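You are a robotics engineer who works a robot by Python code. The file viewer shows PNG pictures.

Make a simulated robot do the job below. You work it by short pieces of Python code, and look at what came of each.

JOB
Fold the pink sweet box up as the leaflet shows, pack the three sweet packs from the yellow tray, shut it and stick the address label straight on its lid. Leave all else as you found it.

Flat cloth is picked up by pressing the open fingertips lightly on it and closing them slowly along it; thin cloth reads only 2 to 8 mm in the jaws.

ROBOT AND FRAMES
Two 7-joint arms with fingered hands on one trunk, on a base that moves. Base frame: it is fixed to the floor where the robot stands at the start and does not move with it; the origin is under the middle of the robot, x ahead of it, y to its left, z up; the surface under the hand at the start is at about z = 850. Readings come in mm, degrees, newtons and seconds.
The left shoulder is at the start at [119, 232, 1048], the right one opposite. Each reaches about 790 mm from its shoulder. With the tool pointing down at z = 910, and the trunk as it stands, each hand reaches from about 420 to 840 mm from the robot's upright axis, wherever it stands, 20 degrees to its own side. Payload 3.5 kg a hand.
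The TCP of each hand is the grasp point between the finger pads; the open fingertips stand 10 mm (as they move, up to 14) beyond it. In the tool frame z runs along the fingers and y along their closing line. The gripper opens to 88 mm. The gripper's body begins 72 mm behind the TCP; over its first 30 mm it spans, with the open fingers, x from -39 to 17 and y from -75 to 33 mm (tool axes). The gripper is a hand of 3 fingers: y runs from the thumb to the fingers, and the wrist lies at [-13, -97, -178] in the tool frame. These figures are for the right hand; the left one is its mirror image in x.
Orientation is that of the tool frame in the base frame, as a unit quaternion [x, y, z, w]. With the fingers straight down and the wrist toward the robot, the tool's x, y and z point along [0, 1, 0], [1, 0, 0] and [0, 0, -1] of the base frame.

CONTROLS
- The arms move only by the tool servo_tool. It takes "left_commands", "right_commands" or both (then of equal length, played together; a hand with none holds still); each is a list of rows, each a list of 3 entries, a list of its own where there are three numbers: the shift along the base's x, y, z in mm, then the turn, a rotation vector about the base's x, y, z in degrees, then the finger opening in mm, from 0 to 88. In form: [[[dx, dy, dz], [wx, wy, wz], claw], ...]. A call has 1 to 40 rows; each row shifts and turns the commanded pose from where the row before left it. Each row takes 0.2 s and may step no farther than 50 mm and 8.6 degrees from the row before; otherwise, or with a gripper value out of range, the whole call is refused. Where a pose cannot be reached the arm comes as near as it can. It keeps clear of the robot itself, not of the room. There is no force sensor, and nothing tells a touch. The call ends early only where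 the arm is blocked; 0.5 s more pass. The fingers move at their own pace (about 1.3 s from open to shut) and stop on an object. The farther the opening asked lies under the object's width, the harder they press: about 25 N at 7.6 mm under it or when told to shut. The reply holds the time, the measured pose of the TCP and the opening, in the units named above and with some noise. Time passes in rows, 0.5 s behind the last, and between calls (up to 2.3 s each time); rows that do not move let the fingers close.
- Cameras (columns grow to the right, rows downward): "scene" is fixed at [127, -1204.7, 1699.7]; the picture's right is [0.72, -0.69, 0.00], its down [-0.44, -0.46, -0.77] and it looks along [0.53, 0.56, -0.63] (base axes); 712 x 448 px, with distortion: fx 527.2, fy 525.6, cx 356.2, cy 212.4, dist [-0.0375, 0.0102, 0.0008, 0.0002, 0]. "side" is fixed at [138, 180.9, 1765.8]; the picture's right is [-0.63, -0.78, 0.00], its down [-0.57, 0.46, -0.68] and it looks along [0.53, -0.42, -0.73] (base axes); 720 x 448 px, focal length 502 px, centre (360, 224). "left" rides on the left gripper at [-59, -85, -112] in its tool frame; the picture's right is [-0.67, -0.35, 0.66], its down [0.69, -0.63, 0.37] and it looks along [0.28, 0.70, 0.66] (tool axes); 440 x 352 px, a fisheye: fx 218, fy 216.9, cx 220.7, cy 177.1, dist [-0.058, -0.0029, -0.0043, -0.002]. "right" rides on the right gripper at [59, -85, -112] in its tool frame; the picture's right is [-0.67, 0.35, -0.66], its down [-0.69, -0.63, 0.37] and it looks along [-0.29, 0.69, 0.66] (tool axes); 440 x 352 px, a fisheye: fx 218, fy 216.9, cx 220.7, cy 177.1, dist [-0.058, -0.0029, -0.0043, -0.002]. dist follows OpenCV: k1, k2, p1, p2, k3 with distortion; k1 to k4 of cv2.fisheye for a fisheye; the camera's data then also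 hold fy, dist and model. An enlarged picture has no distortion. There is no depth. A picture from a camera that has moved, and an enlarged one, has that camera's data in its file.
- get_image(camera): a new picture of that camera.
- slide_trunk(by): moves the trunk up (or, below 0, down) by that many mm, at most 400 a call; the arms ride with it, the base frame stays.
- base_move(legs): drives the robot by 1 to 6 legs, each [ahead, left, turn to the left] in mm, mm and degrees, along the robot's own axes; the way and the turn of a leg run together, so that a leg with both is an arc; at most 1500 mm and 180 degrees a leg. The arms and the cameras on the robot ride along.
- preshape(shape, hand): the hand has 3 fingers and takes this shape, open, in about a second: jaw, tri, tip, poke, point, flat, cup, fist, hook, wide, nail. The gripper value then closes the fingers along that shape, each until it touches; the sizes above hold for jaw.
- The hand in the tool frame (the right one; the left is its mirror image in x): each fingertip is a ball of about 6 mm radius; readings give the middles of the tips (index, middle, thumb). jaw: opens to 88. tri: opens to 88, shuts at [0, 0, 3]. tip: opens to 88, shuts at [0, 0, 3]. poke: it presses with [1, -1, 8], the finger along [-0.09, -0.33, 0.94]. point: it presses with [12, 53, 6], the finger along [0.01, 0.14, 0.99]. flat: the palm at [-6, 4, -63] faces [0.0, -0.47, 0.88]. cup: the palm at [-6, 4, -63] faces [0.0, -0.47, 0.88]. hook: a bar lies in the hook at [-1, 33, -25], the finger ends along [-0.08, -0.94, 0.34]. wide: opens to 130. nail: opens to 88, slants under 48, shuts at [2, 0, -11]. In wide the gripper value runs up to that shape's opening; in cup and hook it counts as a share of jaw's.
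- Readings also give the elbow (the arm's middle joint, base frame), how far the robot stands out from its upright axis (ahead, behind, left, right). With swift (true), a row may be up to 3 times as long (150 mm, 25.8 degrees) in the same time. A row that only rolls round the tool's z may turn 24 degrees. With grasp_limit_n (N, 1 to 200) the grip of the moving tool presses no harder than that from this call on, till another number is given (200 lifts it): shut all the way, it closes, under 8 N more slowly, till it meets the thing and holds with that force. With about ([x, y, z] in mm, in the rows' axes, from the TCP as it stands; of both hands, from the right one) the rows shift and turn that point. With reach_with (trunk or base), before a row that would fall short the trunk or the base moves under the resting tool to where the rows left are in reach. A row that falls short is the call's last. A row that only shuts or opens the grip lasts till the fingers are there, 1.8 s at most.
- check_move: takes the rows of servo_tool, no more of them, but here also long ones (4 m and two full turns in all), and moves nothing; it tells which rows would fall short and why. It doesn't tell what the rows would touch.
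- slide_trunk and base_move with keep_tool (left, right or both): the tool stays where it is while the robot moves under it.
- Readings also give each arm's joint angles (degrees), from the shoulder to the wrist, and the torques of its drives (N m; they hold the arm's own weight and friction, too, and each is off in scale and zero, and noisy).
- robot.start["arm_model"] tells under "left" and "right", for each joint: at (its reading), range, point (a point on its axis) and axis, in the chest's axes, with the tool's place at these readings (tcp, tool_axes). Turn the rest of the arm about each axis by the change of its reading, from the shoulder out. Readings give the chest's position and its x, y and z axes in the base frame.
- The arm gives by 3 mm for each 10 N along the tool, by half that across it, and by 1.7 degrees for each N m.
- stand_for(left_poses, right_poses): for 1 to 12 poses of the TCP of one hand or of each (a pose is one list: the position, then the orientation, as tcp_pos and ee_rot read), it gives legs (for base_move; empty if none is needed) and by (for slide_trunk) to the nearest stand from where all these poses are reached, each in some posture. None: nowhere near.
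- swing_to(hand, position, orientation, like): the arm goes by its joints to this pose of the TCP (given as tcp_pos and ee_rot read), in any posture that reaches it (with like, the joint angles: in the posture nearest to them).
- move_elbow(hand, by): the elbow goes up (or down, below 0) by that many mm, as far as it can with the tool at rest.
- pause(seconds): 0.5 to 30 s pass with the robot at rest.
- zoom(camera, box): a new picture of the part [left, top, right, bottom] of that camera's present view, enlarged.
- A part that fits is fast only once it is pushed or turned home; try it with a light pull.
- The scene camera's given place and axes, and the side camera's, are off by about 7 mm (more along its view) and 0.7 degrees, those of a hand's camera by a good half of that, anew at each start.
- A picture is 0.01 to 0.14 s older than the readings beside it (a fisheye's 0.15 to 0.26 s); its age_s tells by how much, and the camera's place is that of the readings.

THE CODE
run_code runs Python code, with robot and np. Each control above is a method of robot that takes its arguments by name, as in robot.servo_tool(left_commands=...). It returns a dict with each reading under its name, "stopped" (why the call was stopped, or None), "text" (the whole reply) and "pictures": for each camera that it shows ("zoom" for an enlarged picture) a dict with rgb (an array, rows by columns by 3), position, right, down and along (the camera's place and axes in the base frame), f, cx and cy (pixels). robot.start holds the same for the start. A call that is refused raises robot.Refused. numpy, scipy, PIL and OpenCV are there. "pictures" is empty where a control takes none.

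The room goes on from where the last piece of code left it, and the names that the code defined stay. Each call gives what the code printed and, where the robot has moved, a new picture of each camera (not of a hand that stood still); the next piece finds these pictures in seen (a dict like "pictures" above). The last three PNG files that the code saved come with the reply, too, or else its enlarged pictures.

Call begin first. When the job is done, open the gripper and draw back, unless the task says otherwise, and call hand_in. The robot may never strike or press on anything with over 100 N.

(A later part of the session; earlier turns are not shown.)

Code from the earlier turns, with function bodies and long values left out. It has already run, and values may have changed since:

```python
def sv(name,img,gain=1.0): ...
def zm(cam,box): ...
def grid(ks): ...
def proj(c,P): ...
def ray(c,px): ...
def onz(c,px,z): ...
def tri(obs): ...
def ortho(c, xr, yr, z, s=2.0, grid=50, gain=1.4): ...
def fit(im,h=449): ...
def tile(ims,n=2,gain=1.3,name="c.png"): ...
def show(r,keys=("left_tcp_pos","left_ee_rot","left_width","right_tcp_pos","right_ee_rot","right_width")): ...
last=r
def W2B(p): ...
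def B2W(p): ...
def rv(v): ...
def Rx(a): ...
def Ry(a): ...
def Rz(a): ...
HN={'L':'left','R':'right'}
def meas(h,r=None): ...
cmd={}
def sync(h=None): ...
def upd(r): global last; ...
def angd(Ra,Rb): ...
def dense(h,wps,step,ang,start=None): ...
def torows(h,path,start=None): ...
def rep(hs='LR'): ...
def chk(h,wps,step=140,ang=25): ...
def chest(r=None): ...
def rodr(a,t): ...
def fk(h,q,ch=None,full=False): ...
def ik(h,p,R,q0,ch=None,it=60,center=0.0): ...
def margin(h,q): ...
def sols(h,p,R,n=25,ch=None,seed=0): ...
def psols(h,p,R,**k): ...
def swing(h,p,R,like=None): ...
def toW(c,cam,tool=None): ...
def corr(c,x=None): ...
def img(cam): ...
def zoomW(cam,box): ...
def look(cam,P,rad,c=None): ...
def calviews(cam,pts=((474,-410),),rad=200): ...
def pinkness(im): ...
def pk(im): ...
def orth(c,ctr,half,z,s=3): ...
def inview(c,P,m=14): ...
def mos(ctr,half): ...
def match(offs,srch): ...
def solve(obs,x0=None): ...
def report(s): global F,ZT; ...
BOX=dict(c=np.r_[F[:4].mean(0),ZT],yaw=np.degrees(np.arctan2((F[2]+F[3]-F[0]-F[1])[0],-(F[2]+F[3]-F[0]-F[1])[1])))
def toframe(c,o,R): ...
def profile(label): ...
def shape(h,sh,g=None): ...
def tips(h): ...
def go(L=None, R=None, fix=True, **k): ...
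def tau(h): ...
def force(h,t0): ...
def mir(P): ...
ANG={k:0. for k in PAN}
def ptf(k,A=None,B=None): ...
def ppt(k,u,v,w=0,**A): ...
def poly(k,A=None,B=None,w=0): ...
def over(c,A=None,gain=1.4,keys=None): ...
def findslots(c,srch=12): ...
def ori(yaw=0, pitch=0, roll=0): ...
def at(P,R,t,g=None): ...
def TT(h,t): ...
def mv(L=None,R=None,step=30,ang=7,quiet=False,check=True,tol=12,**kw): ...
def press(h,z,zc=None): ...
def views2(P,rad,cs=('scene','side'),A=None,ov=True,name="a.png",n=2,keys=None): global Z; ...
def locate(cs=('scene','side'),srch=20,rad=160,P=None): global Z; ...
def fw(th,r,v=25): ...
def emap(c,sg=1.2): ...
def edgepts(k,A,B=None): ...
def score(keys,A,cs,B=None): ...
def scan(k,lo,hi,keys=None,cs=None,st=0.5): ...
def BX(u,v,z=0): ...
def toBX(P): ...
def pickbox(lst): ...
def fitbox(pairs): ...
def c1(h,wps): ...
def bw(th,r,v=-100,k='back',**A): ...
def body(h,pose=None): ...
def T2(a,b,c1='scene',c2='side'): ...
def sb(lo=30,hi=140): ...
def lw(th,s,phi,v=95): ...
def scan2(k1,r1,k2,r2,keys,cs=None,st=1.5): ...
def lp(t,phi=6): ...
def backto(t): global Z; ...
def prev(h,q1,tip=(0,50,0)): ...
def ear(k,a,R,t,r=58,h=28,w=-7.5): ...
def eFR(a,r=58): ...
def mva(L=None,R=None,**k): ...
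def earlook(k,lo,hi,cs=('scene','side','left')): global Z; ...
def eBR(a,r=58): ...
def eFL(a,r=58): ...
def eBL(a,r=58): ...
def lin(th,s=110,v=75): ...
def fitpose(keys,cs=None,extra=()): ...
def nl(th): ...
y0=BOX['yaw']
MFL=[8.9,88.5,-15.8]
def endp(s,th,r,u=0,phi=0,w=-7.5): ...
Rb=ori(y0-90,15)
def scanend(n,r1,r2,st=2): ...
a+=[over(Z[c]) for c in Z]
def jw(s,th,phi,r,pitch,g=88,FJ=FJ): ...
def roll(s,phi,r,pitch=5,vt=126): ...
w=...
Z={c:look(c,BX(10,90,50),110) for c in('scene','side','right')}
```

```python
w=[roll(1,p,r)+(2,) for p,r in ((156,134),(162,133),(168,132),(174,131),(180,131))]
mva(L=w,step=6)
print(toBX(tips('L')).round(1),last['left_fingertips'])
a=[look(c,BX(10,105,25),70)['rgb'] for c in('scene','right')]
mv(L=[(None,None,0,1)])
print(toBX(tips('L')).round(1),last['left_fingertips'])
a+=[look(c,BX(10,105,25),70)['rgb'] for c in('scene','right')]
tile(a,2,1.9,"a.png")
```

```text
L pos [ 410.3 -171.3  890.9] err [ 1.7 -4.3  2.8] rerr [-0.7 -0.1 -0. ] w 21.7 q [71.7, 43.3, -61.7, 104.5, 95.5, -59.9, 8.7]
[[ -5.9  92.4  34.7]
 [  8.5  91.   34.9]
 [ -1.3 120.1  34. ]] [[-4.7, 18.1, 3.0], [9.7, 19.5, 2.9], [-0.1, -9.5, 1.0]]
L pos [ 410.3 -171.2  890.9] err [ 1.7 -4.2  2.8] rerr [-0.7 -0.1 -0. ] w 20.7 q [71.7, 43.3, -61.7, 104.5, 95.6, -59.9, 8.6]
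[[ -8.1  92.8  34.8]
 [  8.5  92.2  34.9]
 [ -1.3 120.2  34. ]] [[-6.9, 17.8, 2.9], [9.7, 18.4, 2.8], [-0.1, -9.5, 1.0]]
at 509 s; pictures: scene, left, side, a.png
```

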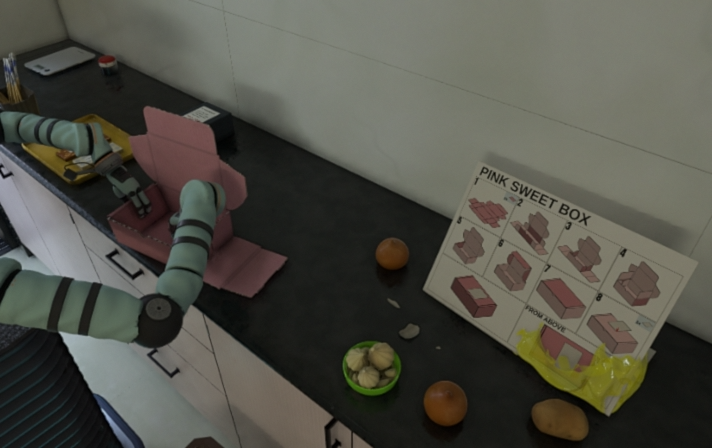

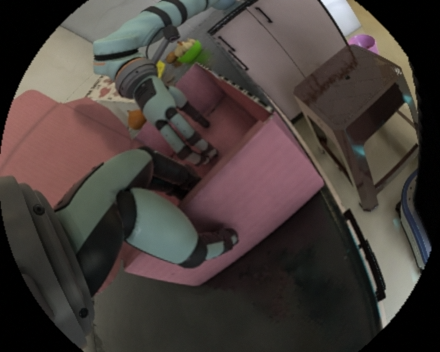

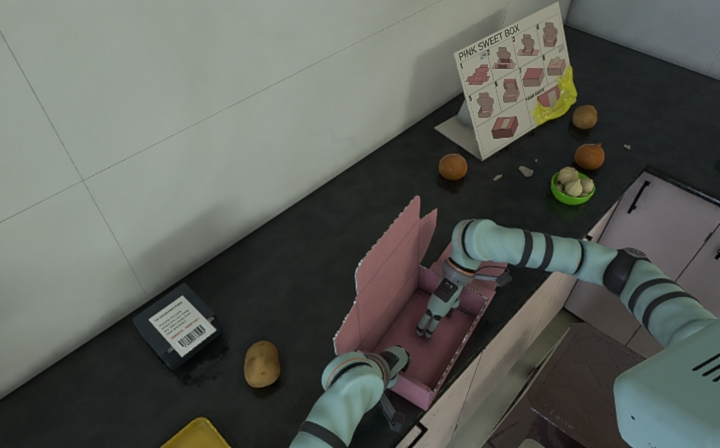

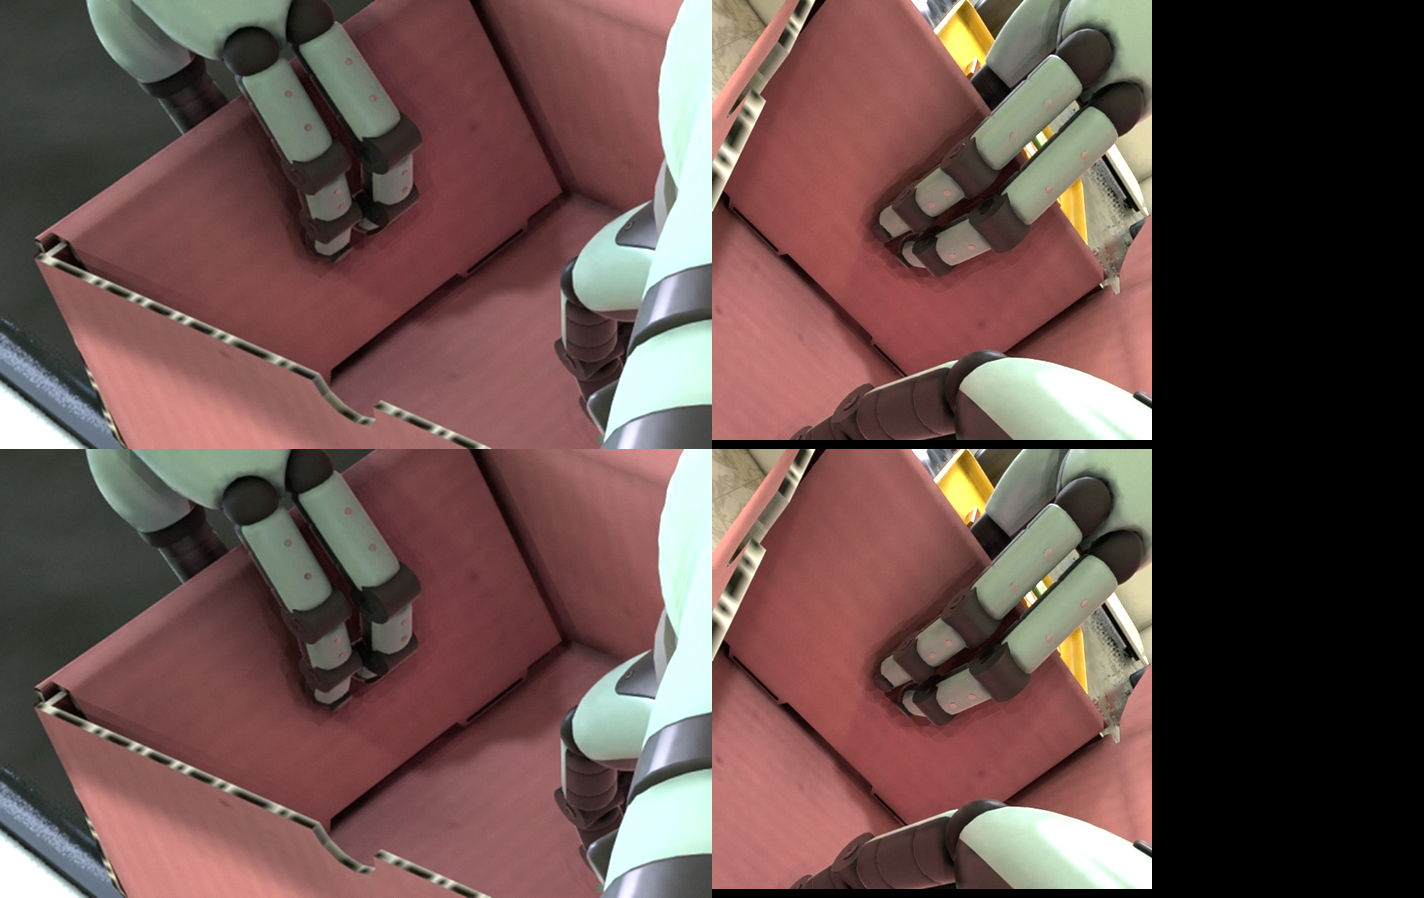

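```python
Z={c:look(c,BX(0,30,50),170) for c in('scene','side')}
fitpose(['front','eFR','eBR','lid','flL','flR','tuck','outR'],extra=('back','front'))
Z={c:look(c,BX(0,105,40),85) for c in('scene','side','right','left')}
scanend('L',(80,104),(155,182),1)
print(toBX(tips('L')).round(1))
tile([over(Z[c],gain=1.8,keys=['outL','inL','front','back']) for c in Z],2,1,"a.png")
```

```text
BOX [ 432.9 -279.5] 11.95 {'back': 87.0, 'front': 86.8} score 18.4
end L [ 40.5  89.  161. ]
[[ -6.6  92.7  34.8]
 [  9.9  92.   34.9]
 [  0.3 120.   34. ]]
at 509 s; pictures: a.png
```

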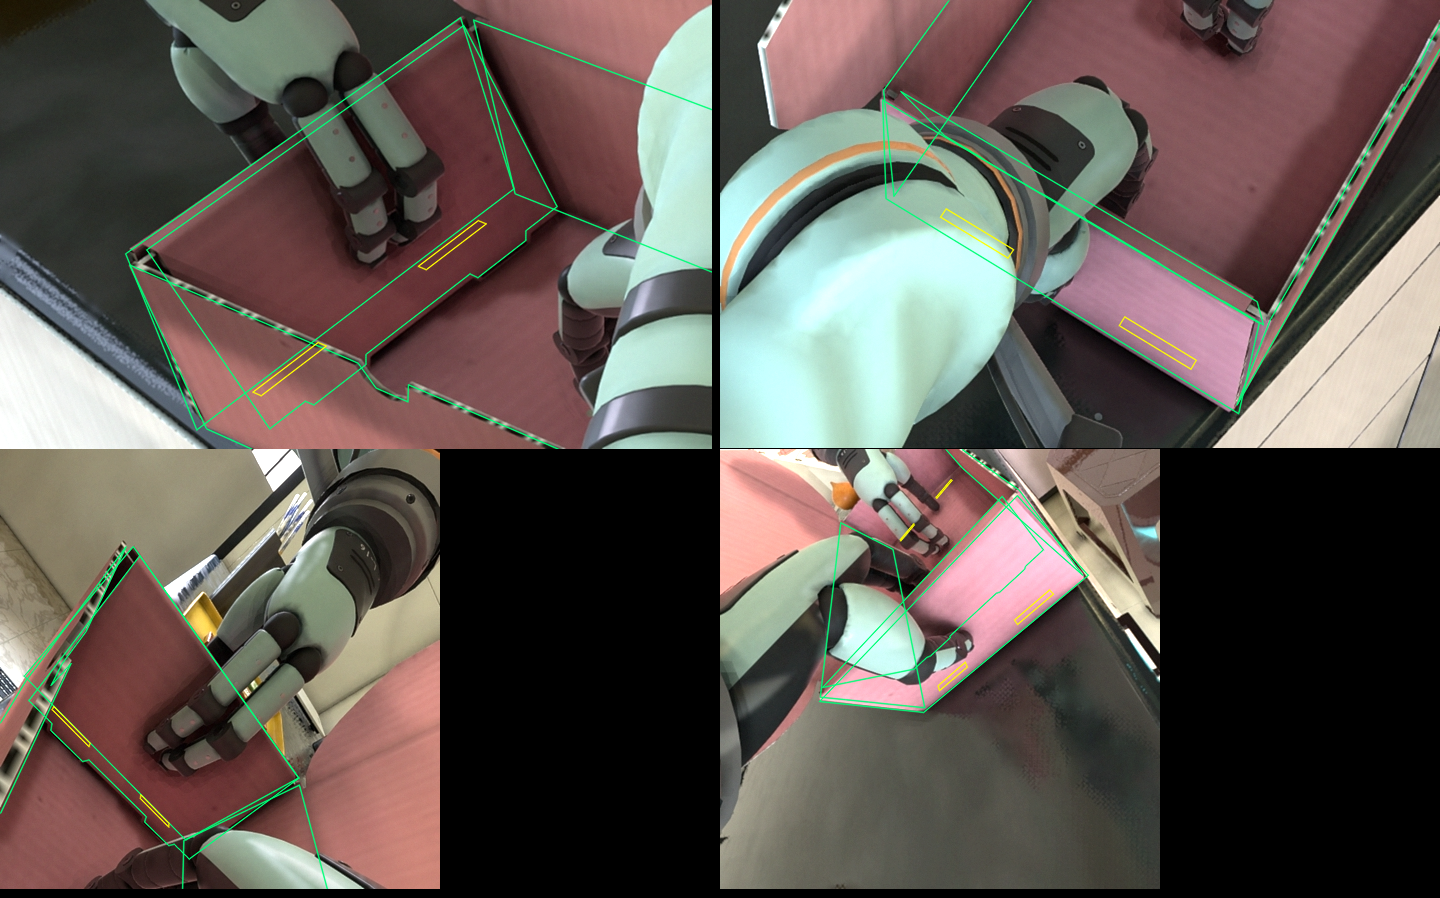

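```python
a=[look('scene',BX(45,88,3),25)['rgb'],look('right',BX(-42,88,3),22)['rgb'],look('scene',BX(-72,113,75),22)['rgb'],look('right',BX(-70,113,72),22)['rgb']]
tile([np.clip(i*(110/i.mean()),0,255) for i in a],2,1,"a.png")
print(last['text'])
```

```text
time: 509.2
left_tcp_pos: [426.6, -125.1, 890.9]
left_ee_rot: [0.987, 0.156, 0.007, 0.049]
left_width: 20.7
left_shape: jaw
left_fingertips: [[-6.9, 17.8, 2.9], [9.7, 18.4, 2.8], [-0.1, -9.5, 1.0]]
left_joint angles: [71.7, 43.3, -61.7, 104.5, 95.6, -59.9, 8.6]
left_joint torques: [9.14, 5.83, 2.06, 0.32, 0.06, -1.74, 0.04]
left_elbow: [259.6, 239.9, 1048.2]
right_tcp_pos: [467.1, -280.4, 861.9]
right_ee_rot: [-0.053, 0.999, 0.002, 0.003]
right_width: 55.8
right_shape: jaw
right_fingertips: [[4.8, 35.1, 3.1], [-9.3, 36.2, 3.2], [-0.4, -34.8, 1.9]]
right_joint angles: [50.0, 52.8, -34.8, 96.1, 120.1, -89.9, -24.3]
right_joint torques: [3.38, 8.34, -0.28, -0.91, -1.58, -1.68, 0.03]
right_elbow: [270.5, -562.2, 1003.9]
left joints allow a turn about the tool's z of: [240.0, -100.0]
trunk travel left (down, up): [-207.0, 248.0]
robot x, y, heading: [-39.7, -156.1, 6.4]
stands out: [558.0, 262.0, 425.0, 515.0]
chest position: [-19.9, -157.0, 1128.4]
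chest axes: [[0.9809, 0.1049, -0.1641], [-0.1061, 0.9944, 0.0011], [0.1633, 0.0163, 0.9864]]
at 509 s; pictures: a.png
```

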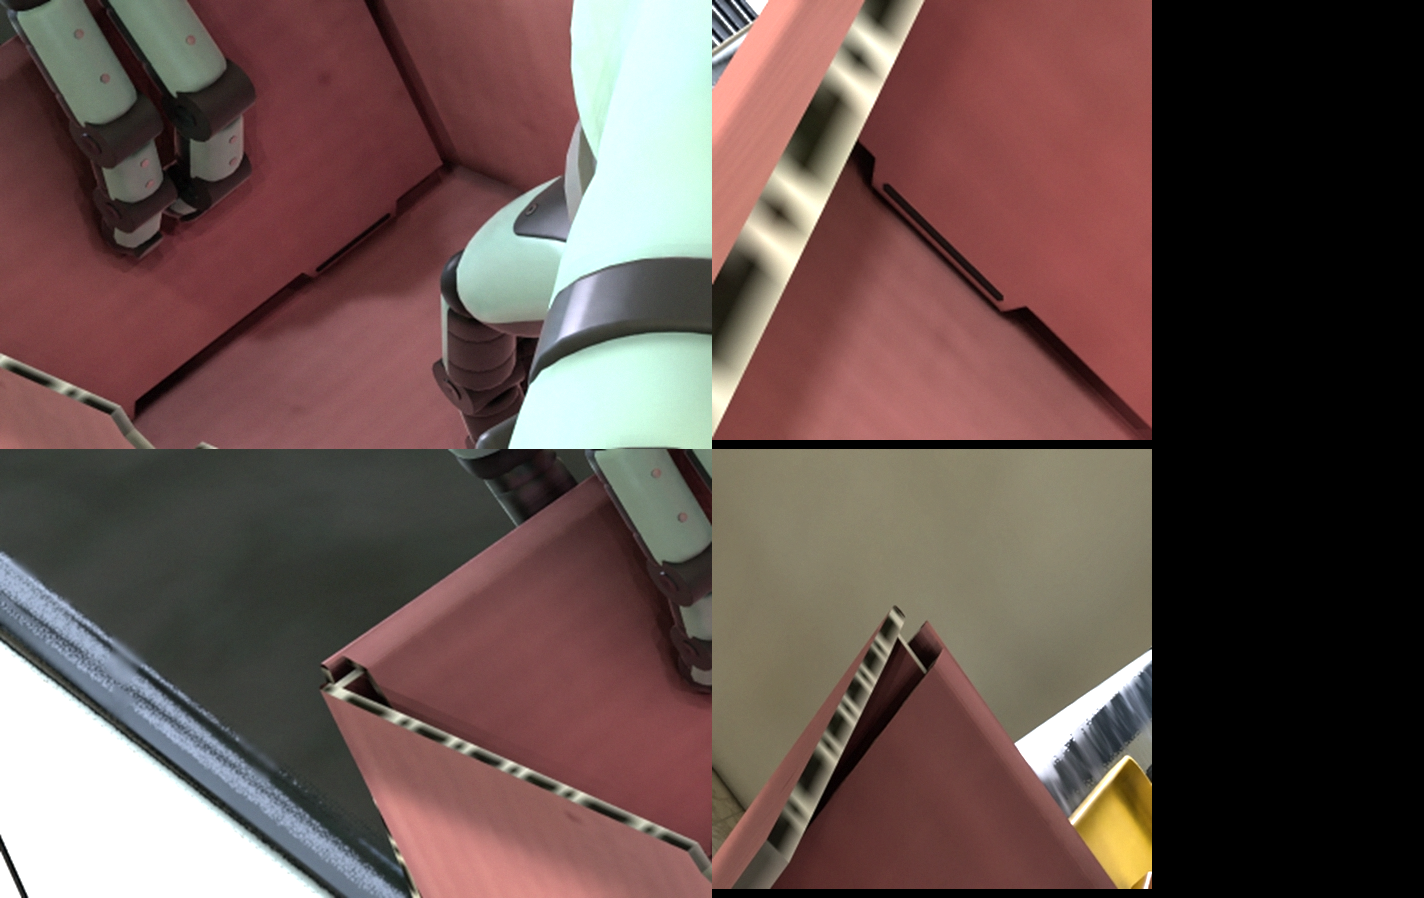

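```python
y0=BOX['yaw']
def pinch(s,z,g,pitch=5,vt=126,u=0):
    return at(BX(u,s*vt,z),ori(y0-90*s,pitch),[0,-(g+12)/2,1.5],g)
sync('L')
mv(L=[pinch(1,34,30)+(3,)],quiet=True)
mva(L=[pinch(1,27,36)+(2,),pinch(1,20,40)+(2,)],quiet=True)
print(toBX(tips('L')).round(1).tolist(),last['left_fingertips'])
mva(L=[pinch(1,20,g,p)+(2,) for g,p in ((34,5),(28,6),(22,7),(16,8),(10,9))],quiet=True)
mv(L=[(None,None,0,1)])
print(toBX(tips('L')).round(1).tolist(),last['left_fingertips'],last['left_joint torques'])
Z={c:look(c,BX(0,105,40),85) for c in('scene','right')}
scanend('L',(80,104),(155,184),1)
tile([over(Z[c],gain=1.8,keys=['outL','inL','front','back']) for c in Z]+[np.clip(Z[c]['rgb']*1.8,0,255) for c in Z],2,1,"a.png")
```

```text
[[-3.4, 70.2, 22.9], [10.4, 70.2, 23.2], [0.7, 126.1, 18.6]] [[-4.4, 28.9, 3.0], [9.4, 28.9, 2.7], [-0.5, -27.2, 2.4]]
L pos [ 409.7 -169.2  874.9] err [ 0.7 -2.6 -3.3] rerr [ 0.3 -0.   0.5] w 21.9 q [67.6, 43.6, -60.8, 105.0, 91.9, -55.6, 6.1]
[[-4.2, 92.9, 19.9], [9.0, 93.6, 19.4], [-0.5, 121.9, 18.1]] [[-4.5, 19.6, 3.0], [8.7, 18.9, 3.4], [-0.6, -9.4, 0.4]] [12.22, 5.54, 4.87, 1.28, 0.18, -0.56, 0.09]
end L [ 21.9  88.  168. ]
at 515 s; pictures: scene, left, side, a.png
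```

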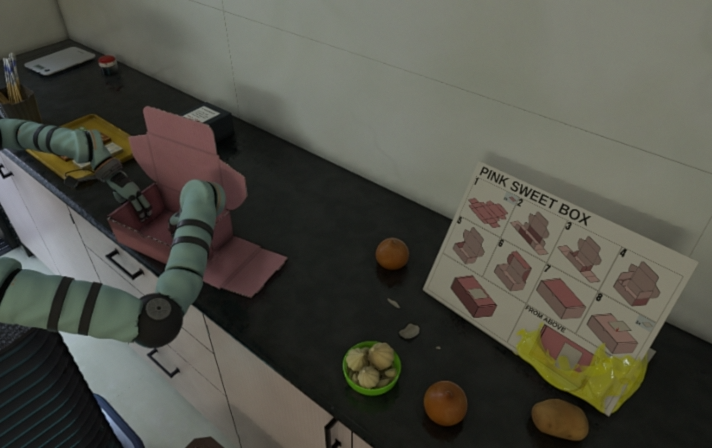

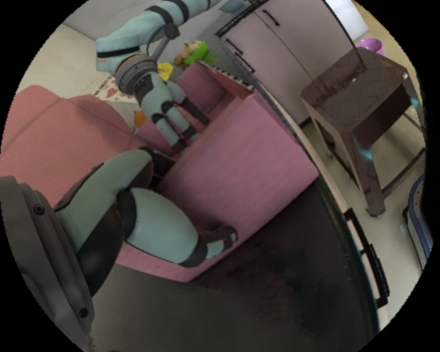

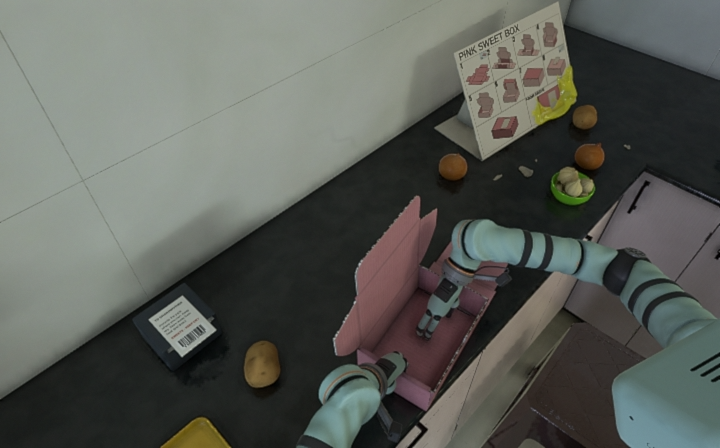

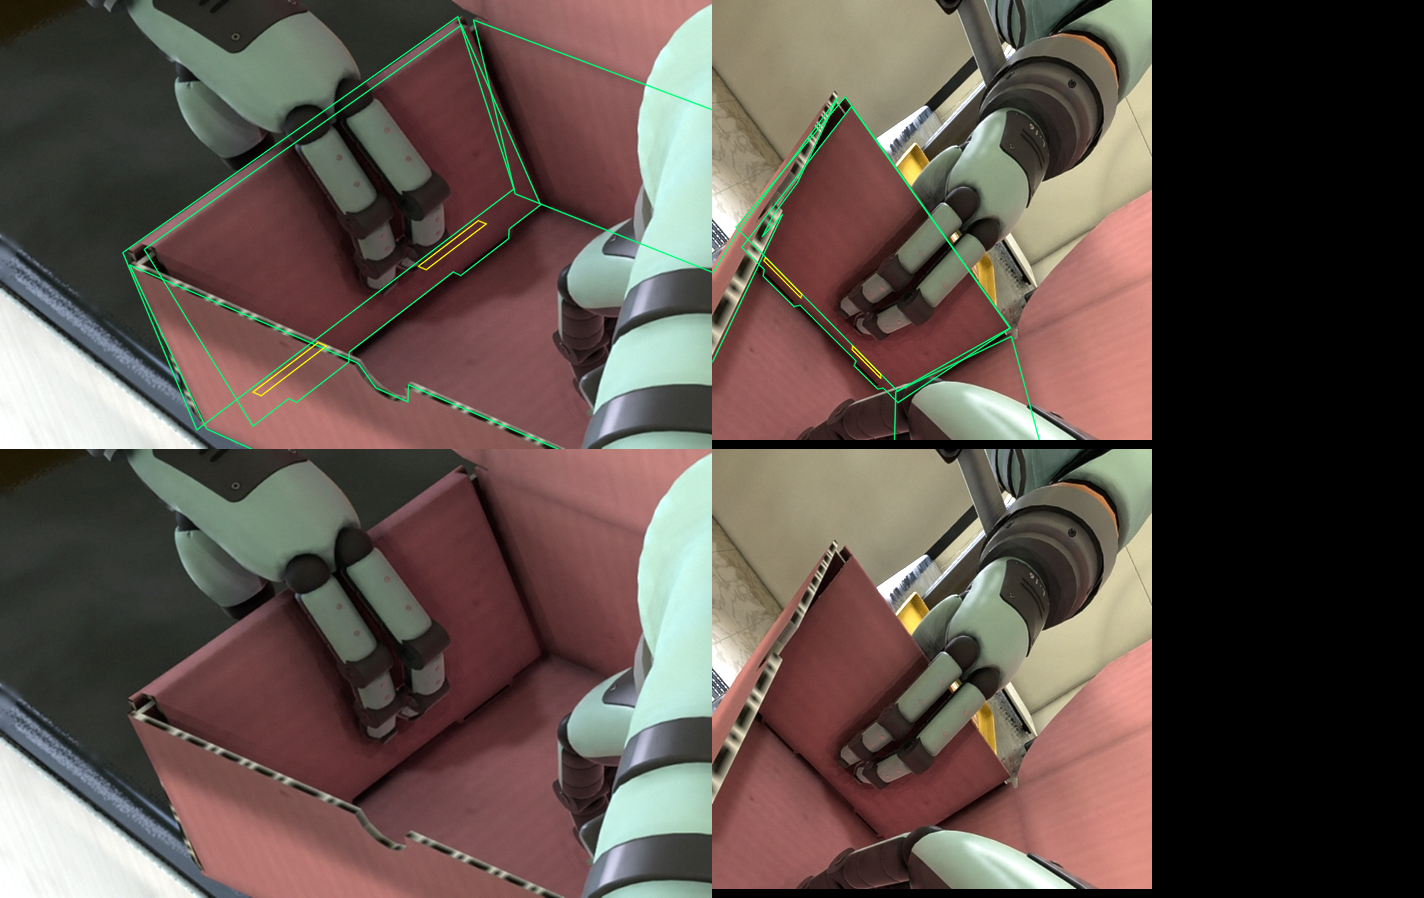

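```python
def st(h='L'):
    T=toBX(tips(h));print(T[:,1].round(1),T[:,2].round(1),last[HN[h]+'_width'],[t[1] for t in last[HN[h]+'_fingertips']],last[HN[h]+'_joint torques'][5])
upd(robot.pause(seconds=3));st()
for i in range(2):
    mv(L=[(None,None,32,1)],quiet=True,grasp_limit_n=200);st()
    mva(L=[at(BX(0,110.5,17),ori(y0-90,6),[0,0,2])],quiet=True)
    mv(L=[(None,None,0,1)],quiet=True);st()
Z={c:look(c,BX(0,105,40),85) for c in('scene','right')}
scanend('L',(80,104),(155,184),1)
tile([over(Z[c],gain=1.8,keys=['outL','inL','front','back']) for c in Z],2,1,"a.png")
```

```text
[105.  104.2 121. ] [20.5 21.1 19.6] 11.5 [10.0, 11.0, -5.9] 0.43
[ 92.5  92.6 136.9] [20.3 21.6 15.2] 32.2 [22.2, 22.4, -22.4] 0.23
[105.2 105.5 122.6] [15.5 17.3 16.3] 8.9 [6.2, 6.2, -11.0] 0.44
[ 90.9  90.7 133.6] [18.3 18.4 13.4] 29.5 [20.5, 20.8, -22.5] 0.23
[105.6 105.1 120.9] [15.3 17.1 14.6] 0.6 [4.4, 4.9, -10.9] 0.35
end L [ 22.  90. 179.]
at 526 s; pictures: scene, left, side, a.png
```

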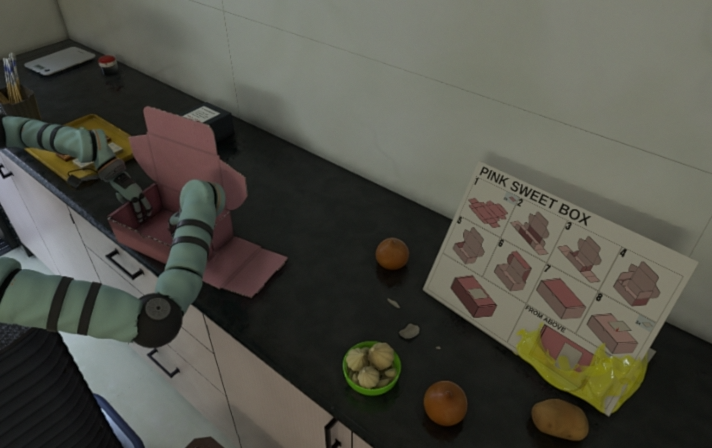

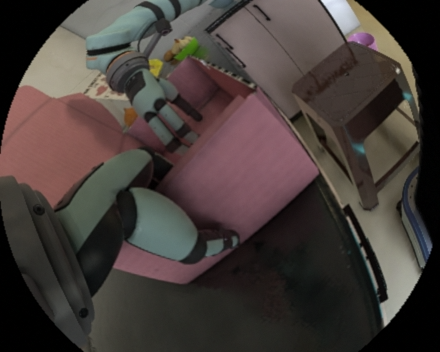

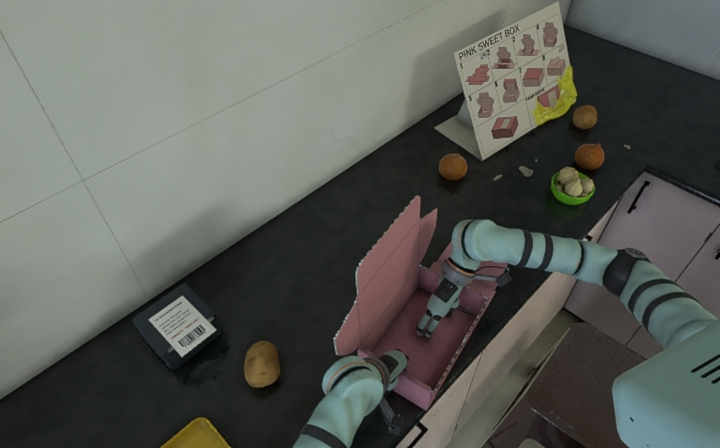

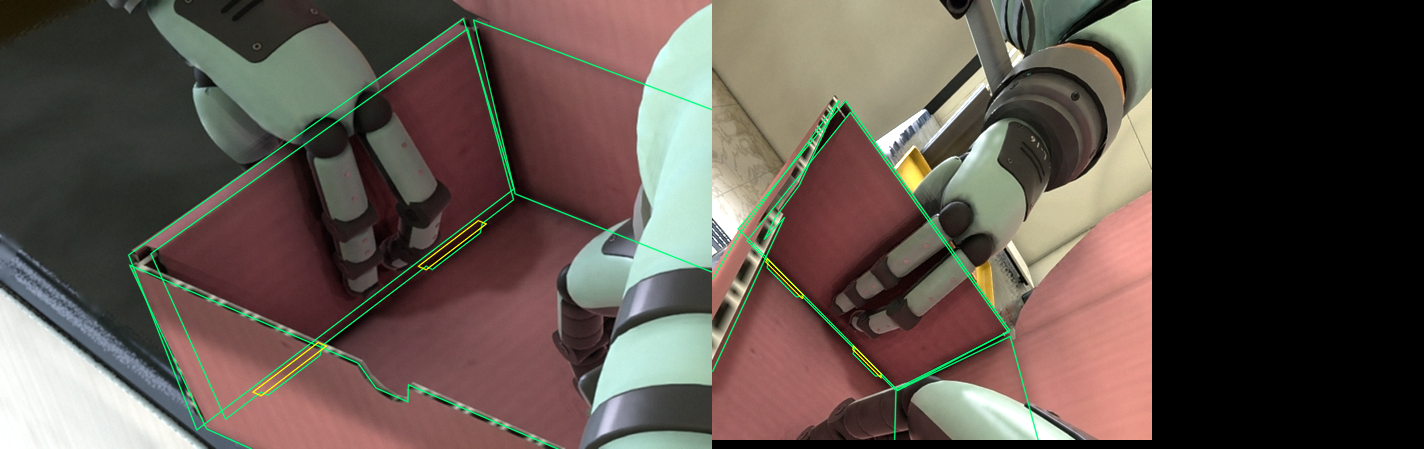

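```python
mv(L=[(None,None,40,1)],quiet=True)
mva(L=[(BX(0,114,110),ori(y0-90,5)),(BX(-10,220,160),ori(y0-80,5))],step=15)
upd(robot.pause(seconds=2))
Z={c:look(c,BX(0,105,40),85) for c in('scene','side','right')}
scanend('L',(70,104),(120,184),1)
tile([over(Z['scene'],gain=1.8,keys=['outL','inL','front','back'])]+[np.clip(Z[c]['rgb']*1.8,0,255) for c in Z],2,1,"a.png")
```

```text
L pos [ 378.2  -65.2 1016.1] err [0.7 1.1 1.1] rerr [-0.1  0.2  0.1] w 40.2 q [78.3, 69.5, -53.1, 123.5, 110.9, -65.2, 22.4]
end L [ 31.8  90.  174. ]
at 533 s; pictures: scene, left, side, a.png
```

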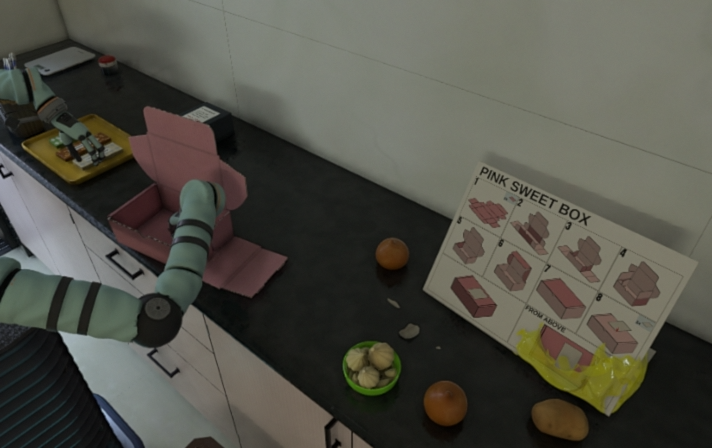

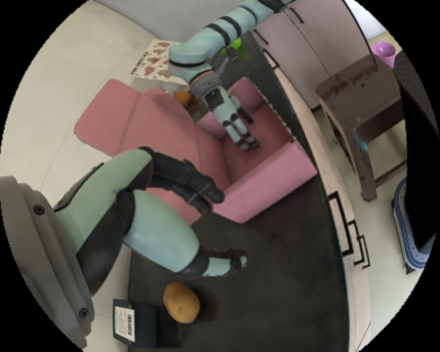

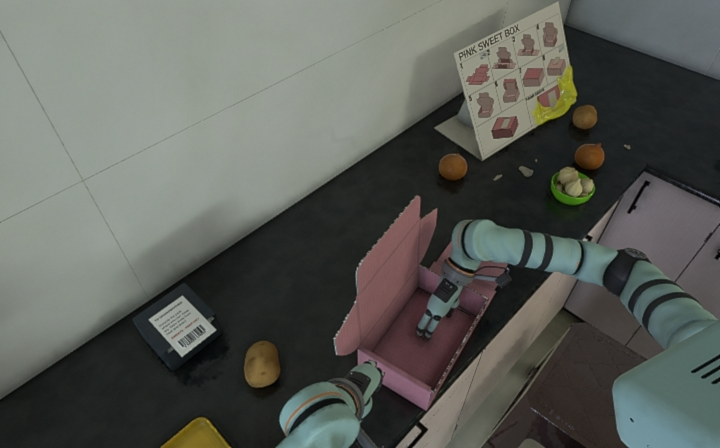

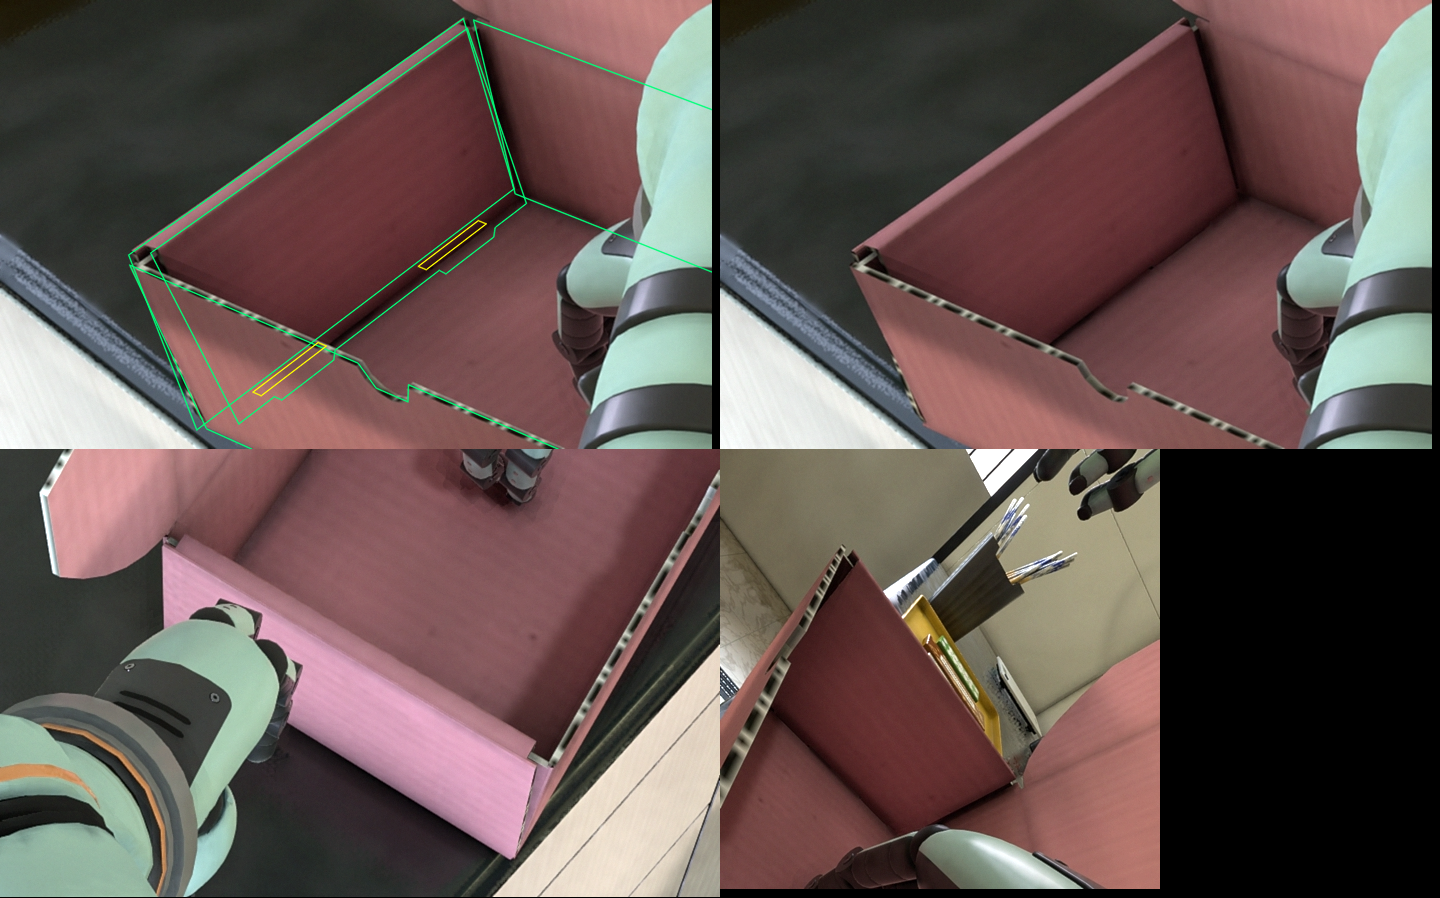

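```python
ANG['outL']=90;ANG['topL']=ANG['inL']=90;ANG['eFL']=ANG['eBL']=90
mva(R=[(BX(-8,-45,40),ori(y0+78)),(BX(-10,-45,125),None),((360,-560,1010),ori(50,5))],step=20,quiet=True)
shape('R','flat')
Z={c:look(c,BX(0,-80,50),210) for c in('scene','side')}
fitpose(['front','eFR','eBR','lid','flL','flR','tuck','outL'],extra=('back','front'));y0=BOX['yaw']
scanend('R',(0,12),(0,30),1);scan('eFR',70,105);scan('eBR',70,105)
go(L=[(BX(-8,10,130),ori(y0-75),88),(BX(-8,0,22),None)]);press('L',856)
print(toBX(ppt('inR',-60,-279)))
tile([over(Z[c]) for c in Z],2,1,"a.png")
```

```text
R flat 80.8 [[9.9, 80.6, -21.1], [-9.0, 89.1, -17.1], [34.3, 47.2, -39.0]]
BOX [ 432.6 -279.4] 11.32 {'back': 87.1, 'front': 86.9} score 24.2
end R [29.9  4.   0. ]
eFR 82.5 each [('scene', 88.5, np.float32(1.3)), ('side', 82.0, np.float32(1.6))]
eBR 89.5 each [('scene', 82.0, np.float32(1.1)), ('side', 89.5, np.float32(1.8))]
L pos [ 424.5 -281.5  876.9] err [-0.3 -0.5 -0.1] rerr [ 0.1 -0.1  0.4] w 81.5 q [84.5, 23.1, -72.2, 88.2, 80.7, -62.9, 39.7]
L press [ 424.4 -282.1  860.5] [858.5 857.9 858.5] F [ 0.9 -0.2 11.8]
[ -60.         -278.60659412    9.76567051]
at 546 s; pictures: scene, right, left, side, a.png
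```

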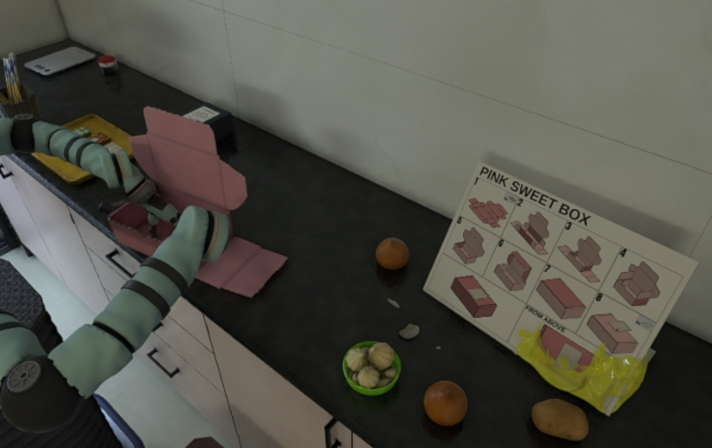

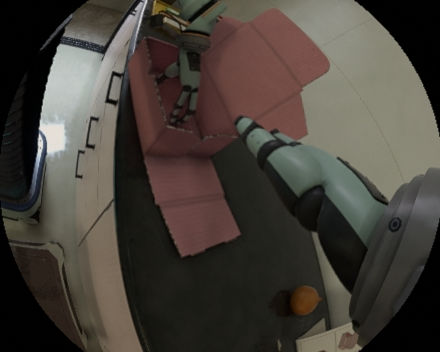

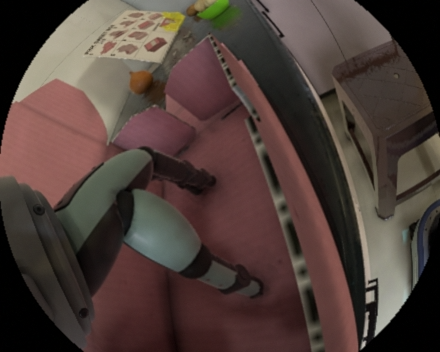

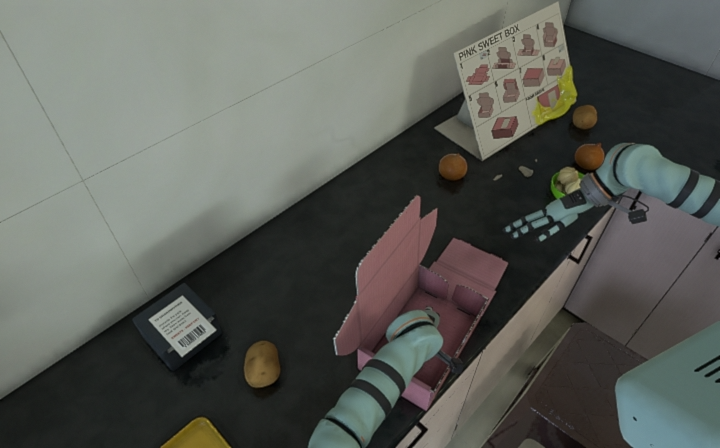

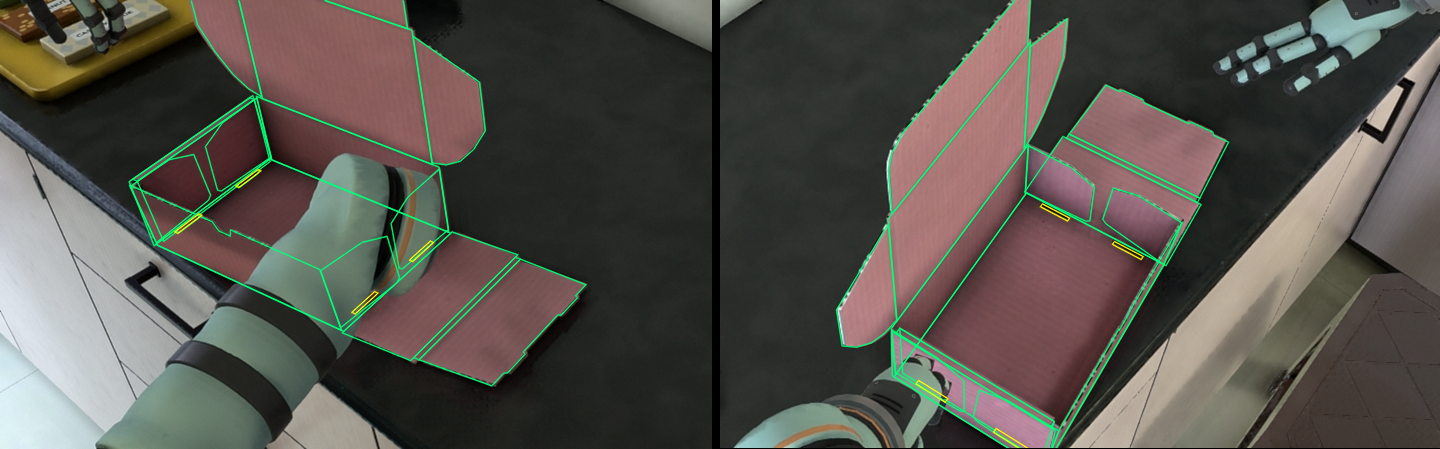

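```python
MFR=[-9.1,88.8,-16.5]
Ra=ori(55,14)
w=[at(BX(-62,-300,60),Ra,MFR),at(BX(-62,-297,9),Ra,MFR)]
print(body('R',w[1]))
c1('R',w+[at(BX(-40,-262,2),Ra,MFR),at(endp(-1,20,135,-30),ori(65,15),MFR),at(endp(-1,45,130,-10),ori(80,15),MFR),at(endp(-1,90,130,0,17),ori(90,15),MFR)])
go(R=w,step=15);print(last['right_elbow'])
t0=tau('R')
for z in (5,3,1.5,0):
    mv(R=[at(BX(-62,-297,z),Ra,MFR)],quiet=True);print(z,toBX(tips('R'))[:2].round(1).tolist(),last['right_fingertips'][1],force('R',t0).round(1))
    if toBX(tips('R'))[1,2]<2.6: break
views2(BX(-45,-280,5),45,('scene','right','side'),ov=False)
```

```text
{'cam': ([-260.0, -383.0, 66.0], 25), 'flange': ([-179.0, -414.0, 77.0], 44), 'wrist': ([-218.0, -451.0, 121.0], 48)}
R every row is in reach
R pos [ 376.3 -645.9  827.4] err [ 0.7 -1.   0.9] rerr [ 0.  -0.2 -0.1] w 80.8 q [7.9, 64.7, 7.7, 75.0, 139.0, -87.1, -52.7]
[110.3, -655.2, 998.5]
5 [[-80.5, -289.5, 7.2], [-60.8, -296.8, 5.4]] [-9.0, 89.1, -17.1] [-0.  -0.4  0.5]
3 [[-80.5, -290.0, 6.8], [-60.8, -297.4, 5.0]] [-9.0, 89.1, -17.1] [-2.7 -0.7  2.4]
1.5 [[-80.4, -290.7, 5.4], [-60.7, -298.0, 3.6]] [-9.0, 89.1, -17.1] [ 1.4 -0.2 -0.5]
0 [[-81.0, -290.5, 3.6], [-61.3, -297.8, 1.8]] [-9.0, 89.1, -17.1] [-3.  -0.   2.4]
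at 556 s; pictures: scene, right, side, a.png
```

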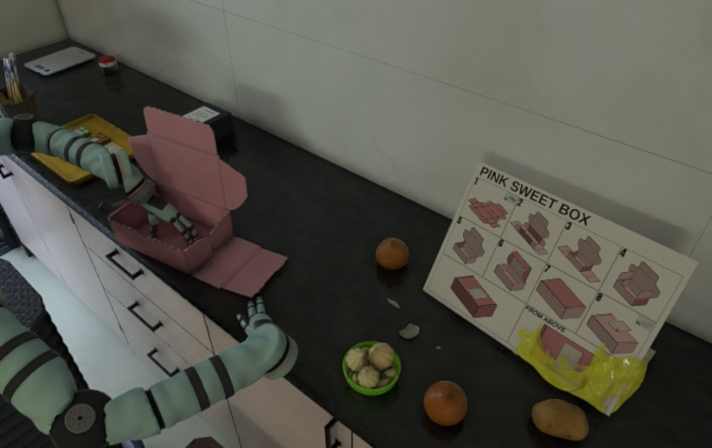

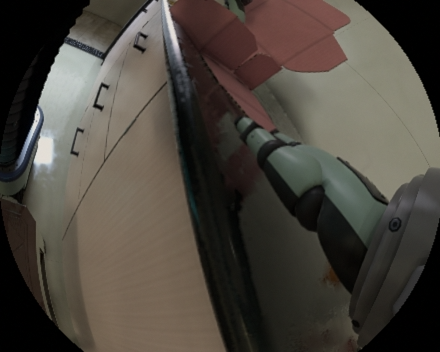

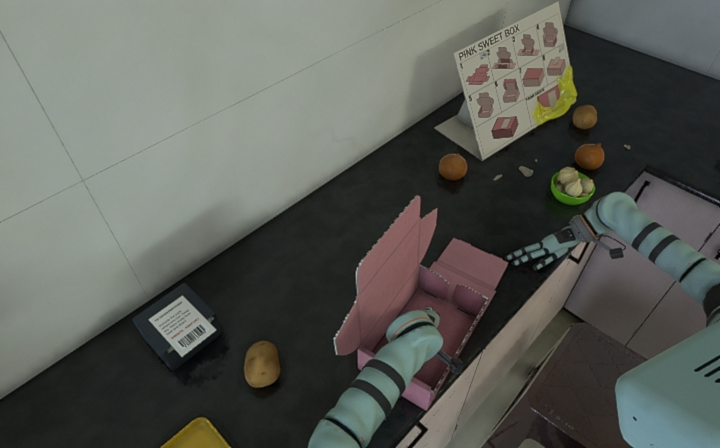

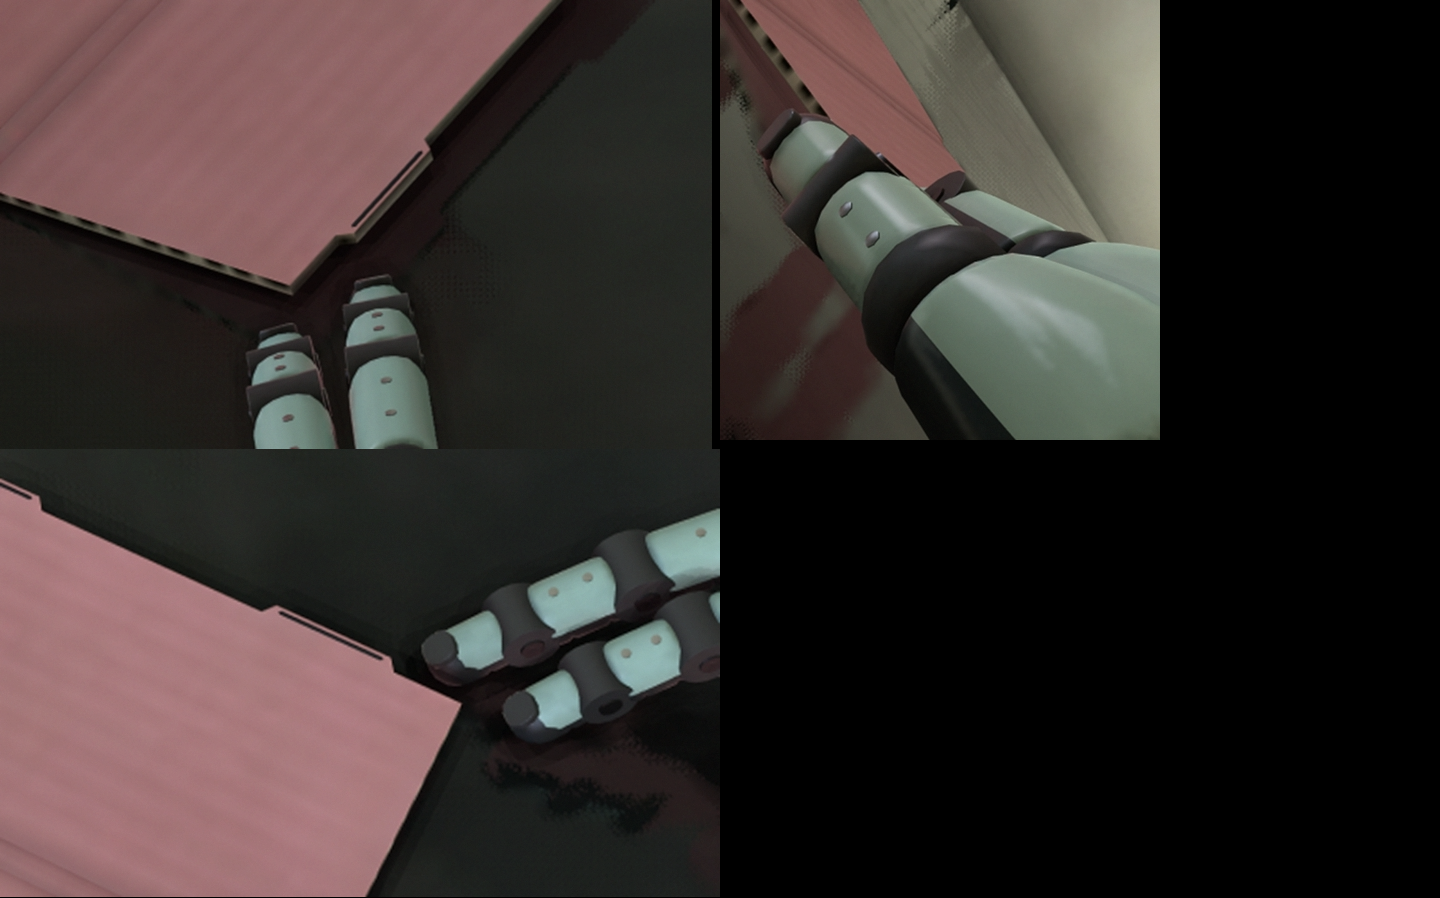

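```python
p=cmd['R'][0];d=Rz(y0)@np.array([0.45,1,0]);d/=np.linalg.norm(d)
mv(R=[(p+d*24+[0,0,-0.5],None)],step=3)
print(toBX(tips('R'))[:2].round(1).tolist(),last['right_fingertips'],force('R',t0).round(1))
views2(BX(-45,-275,5),45,('scene','side'),ov=False)
```

```text
R pos [ 381.8 -622.7  817.1] err [ 0.9 -1.1  0.1] rerr [ 0.2 -0.1 -0.2] w 80.8 q [7.5, 63.0, 6.6, 79.1, 135.4, -83.3, -51.2]
[[-71.1, -269.2, 2.4], [-51.4, -276.6, 0.6]] [[9.9, 80.6, -21.1], [-9.0, 89.1, -17.1], [34.3, 47.2, -39.0]] [-3.5 -2.   3.6]
at 559 s; pictures: scene, right, left, side, a.png
```

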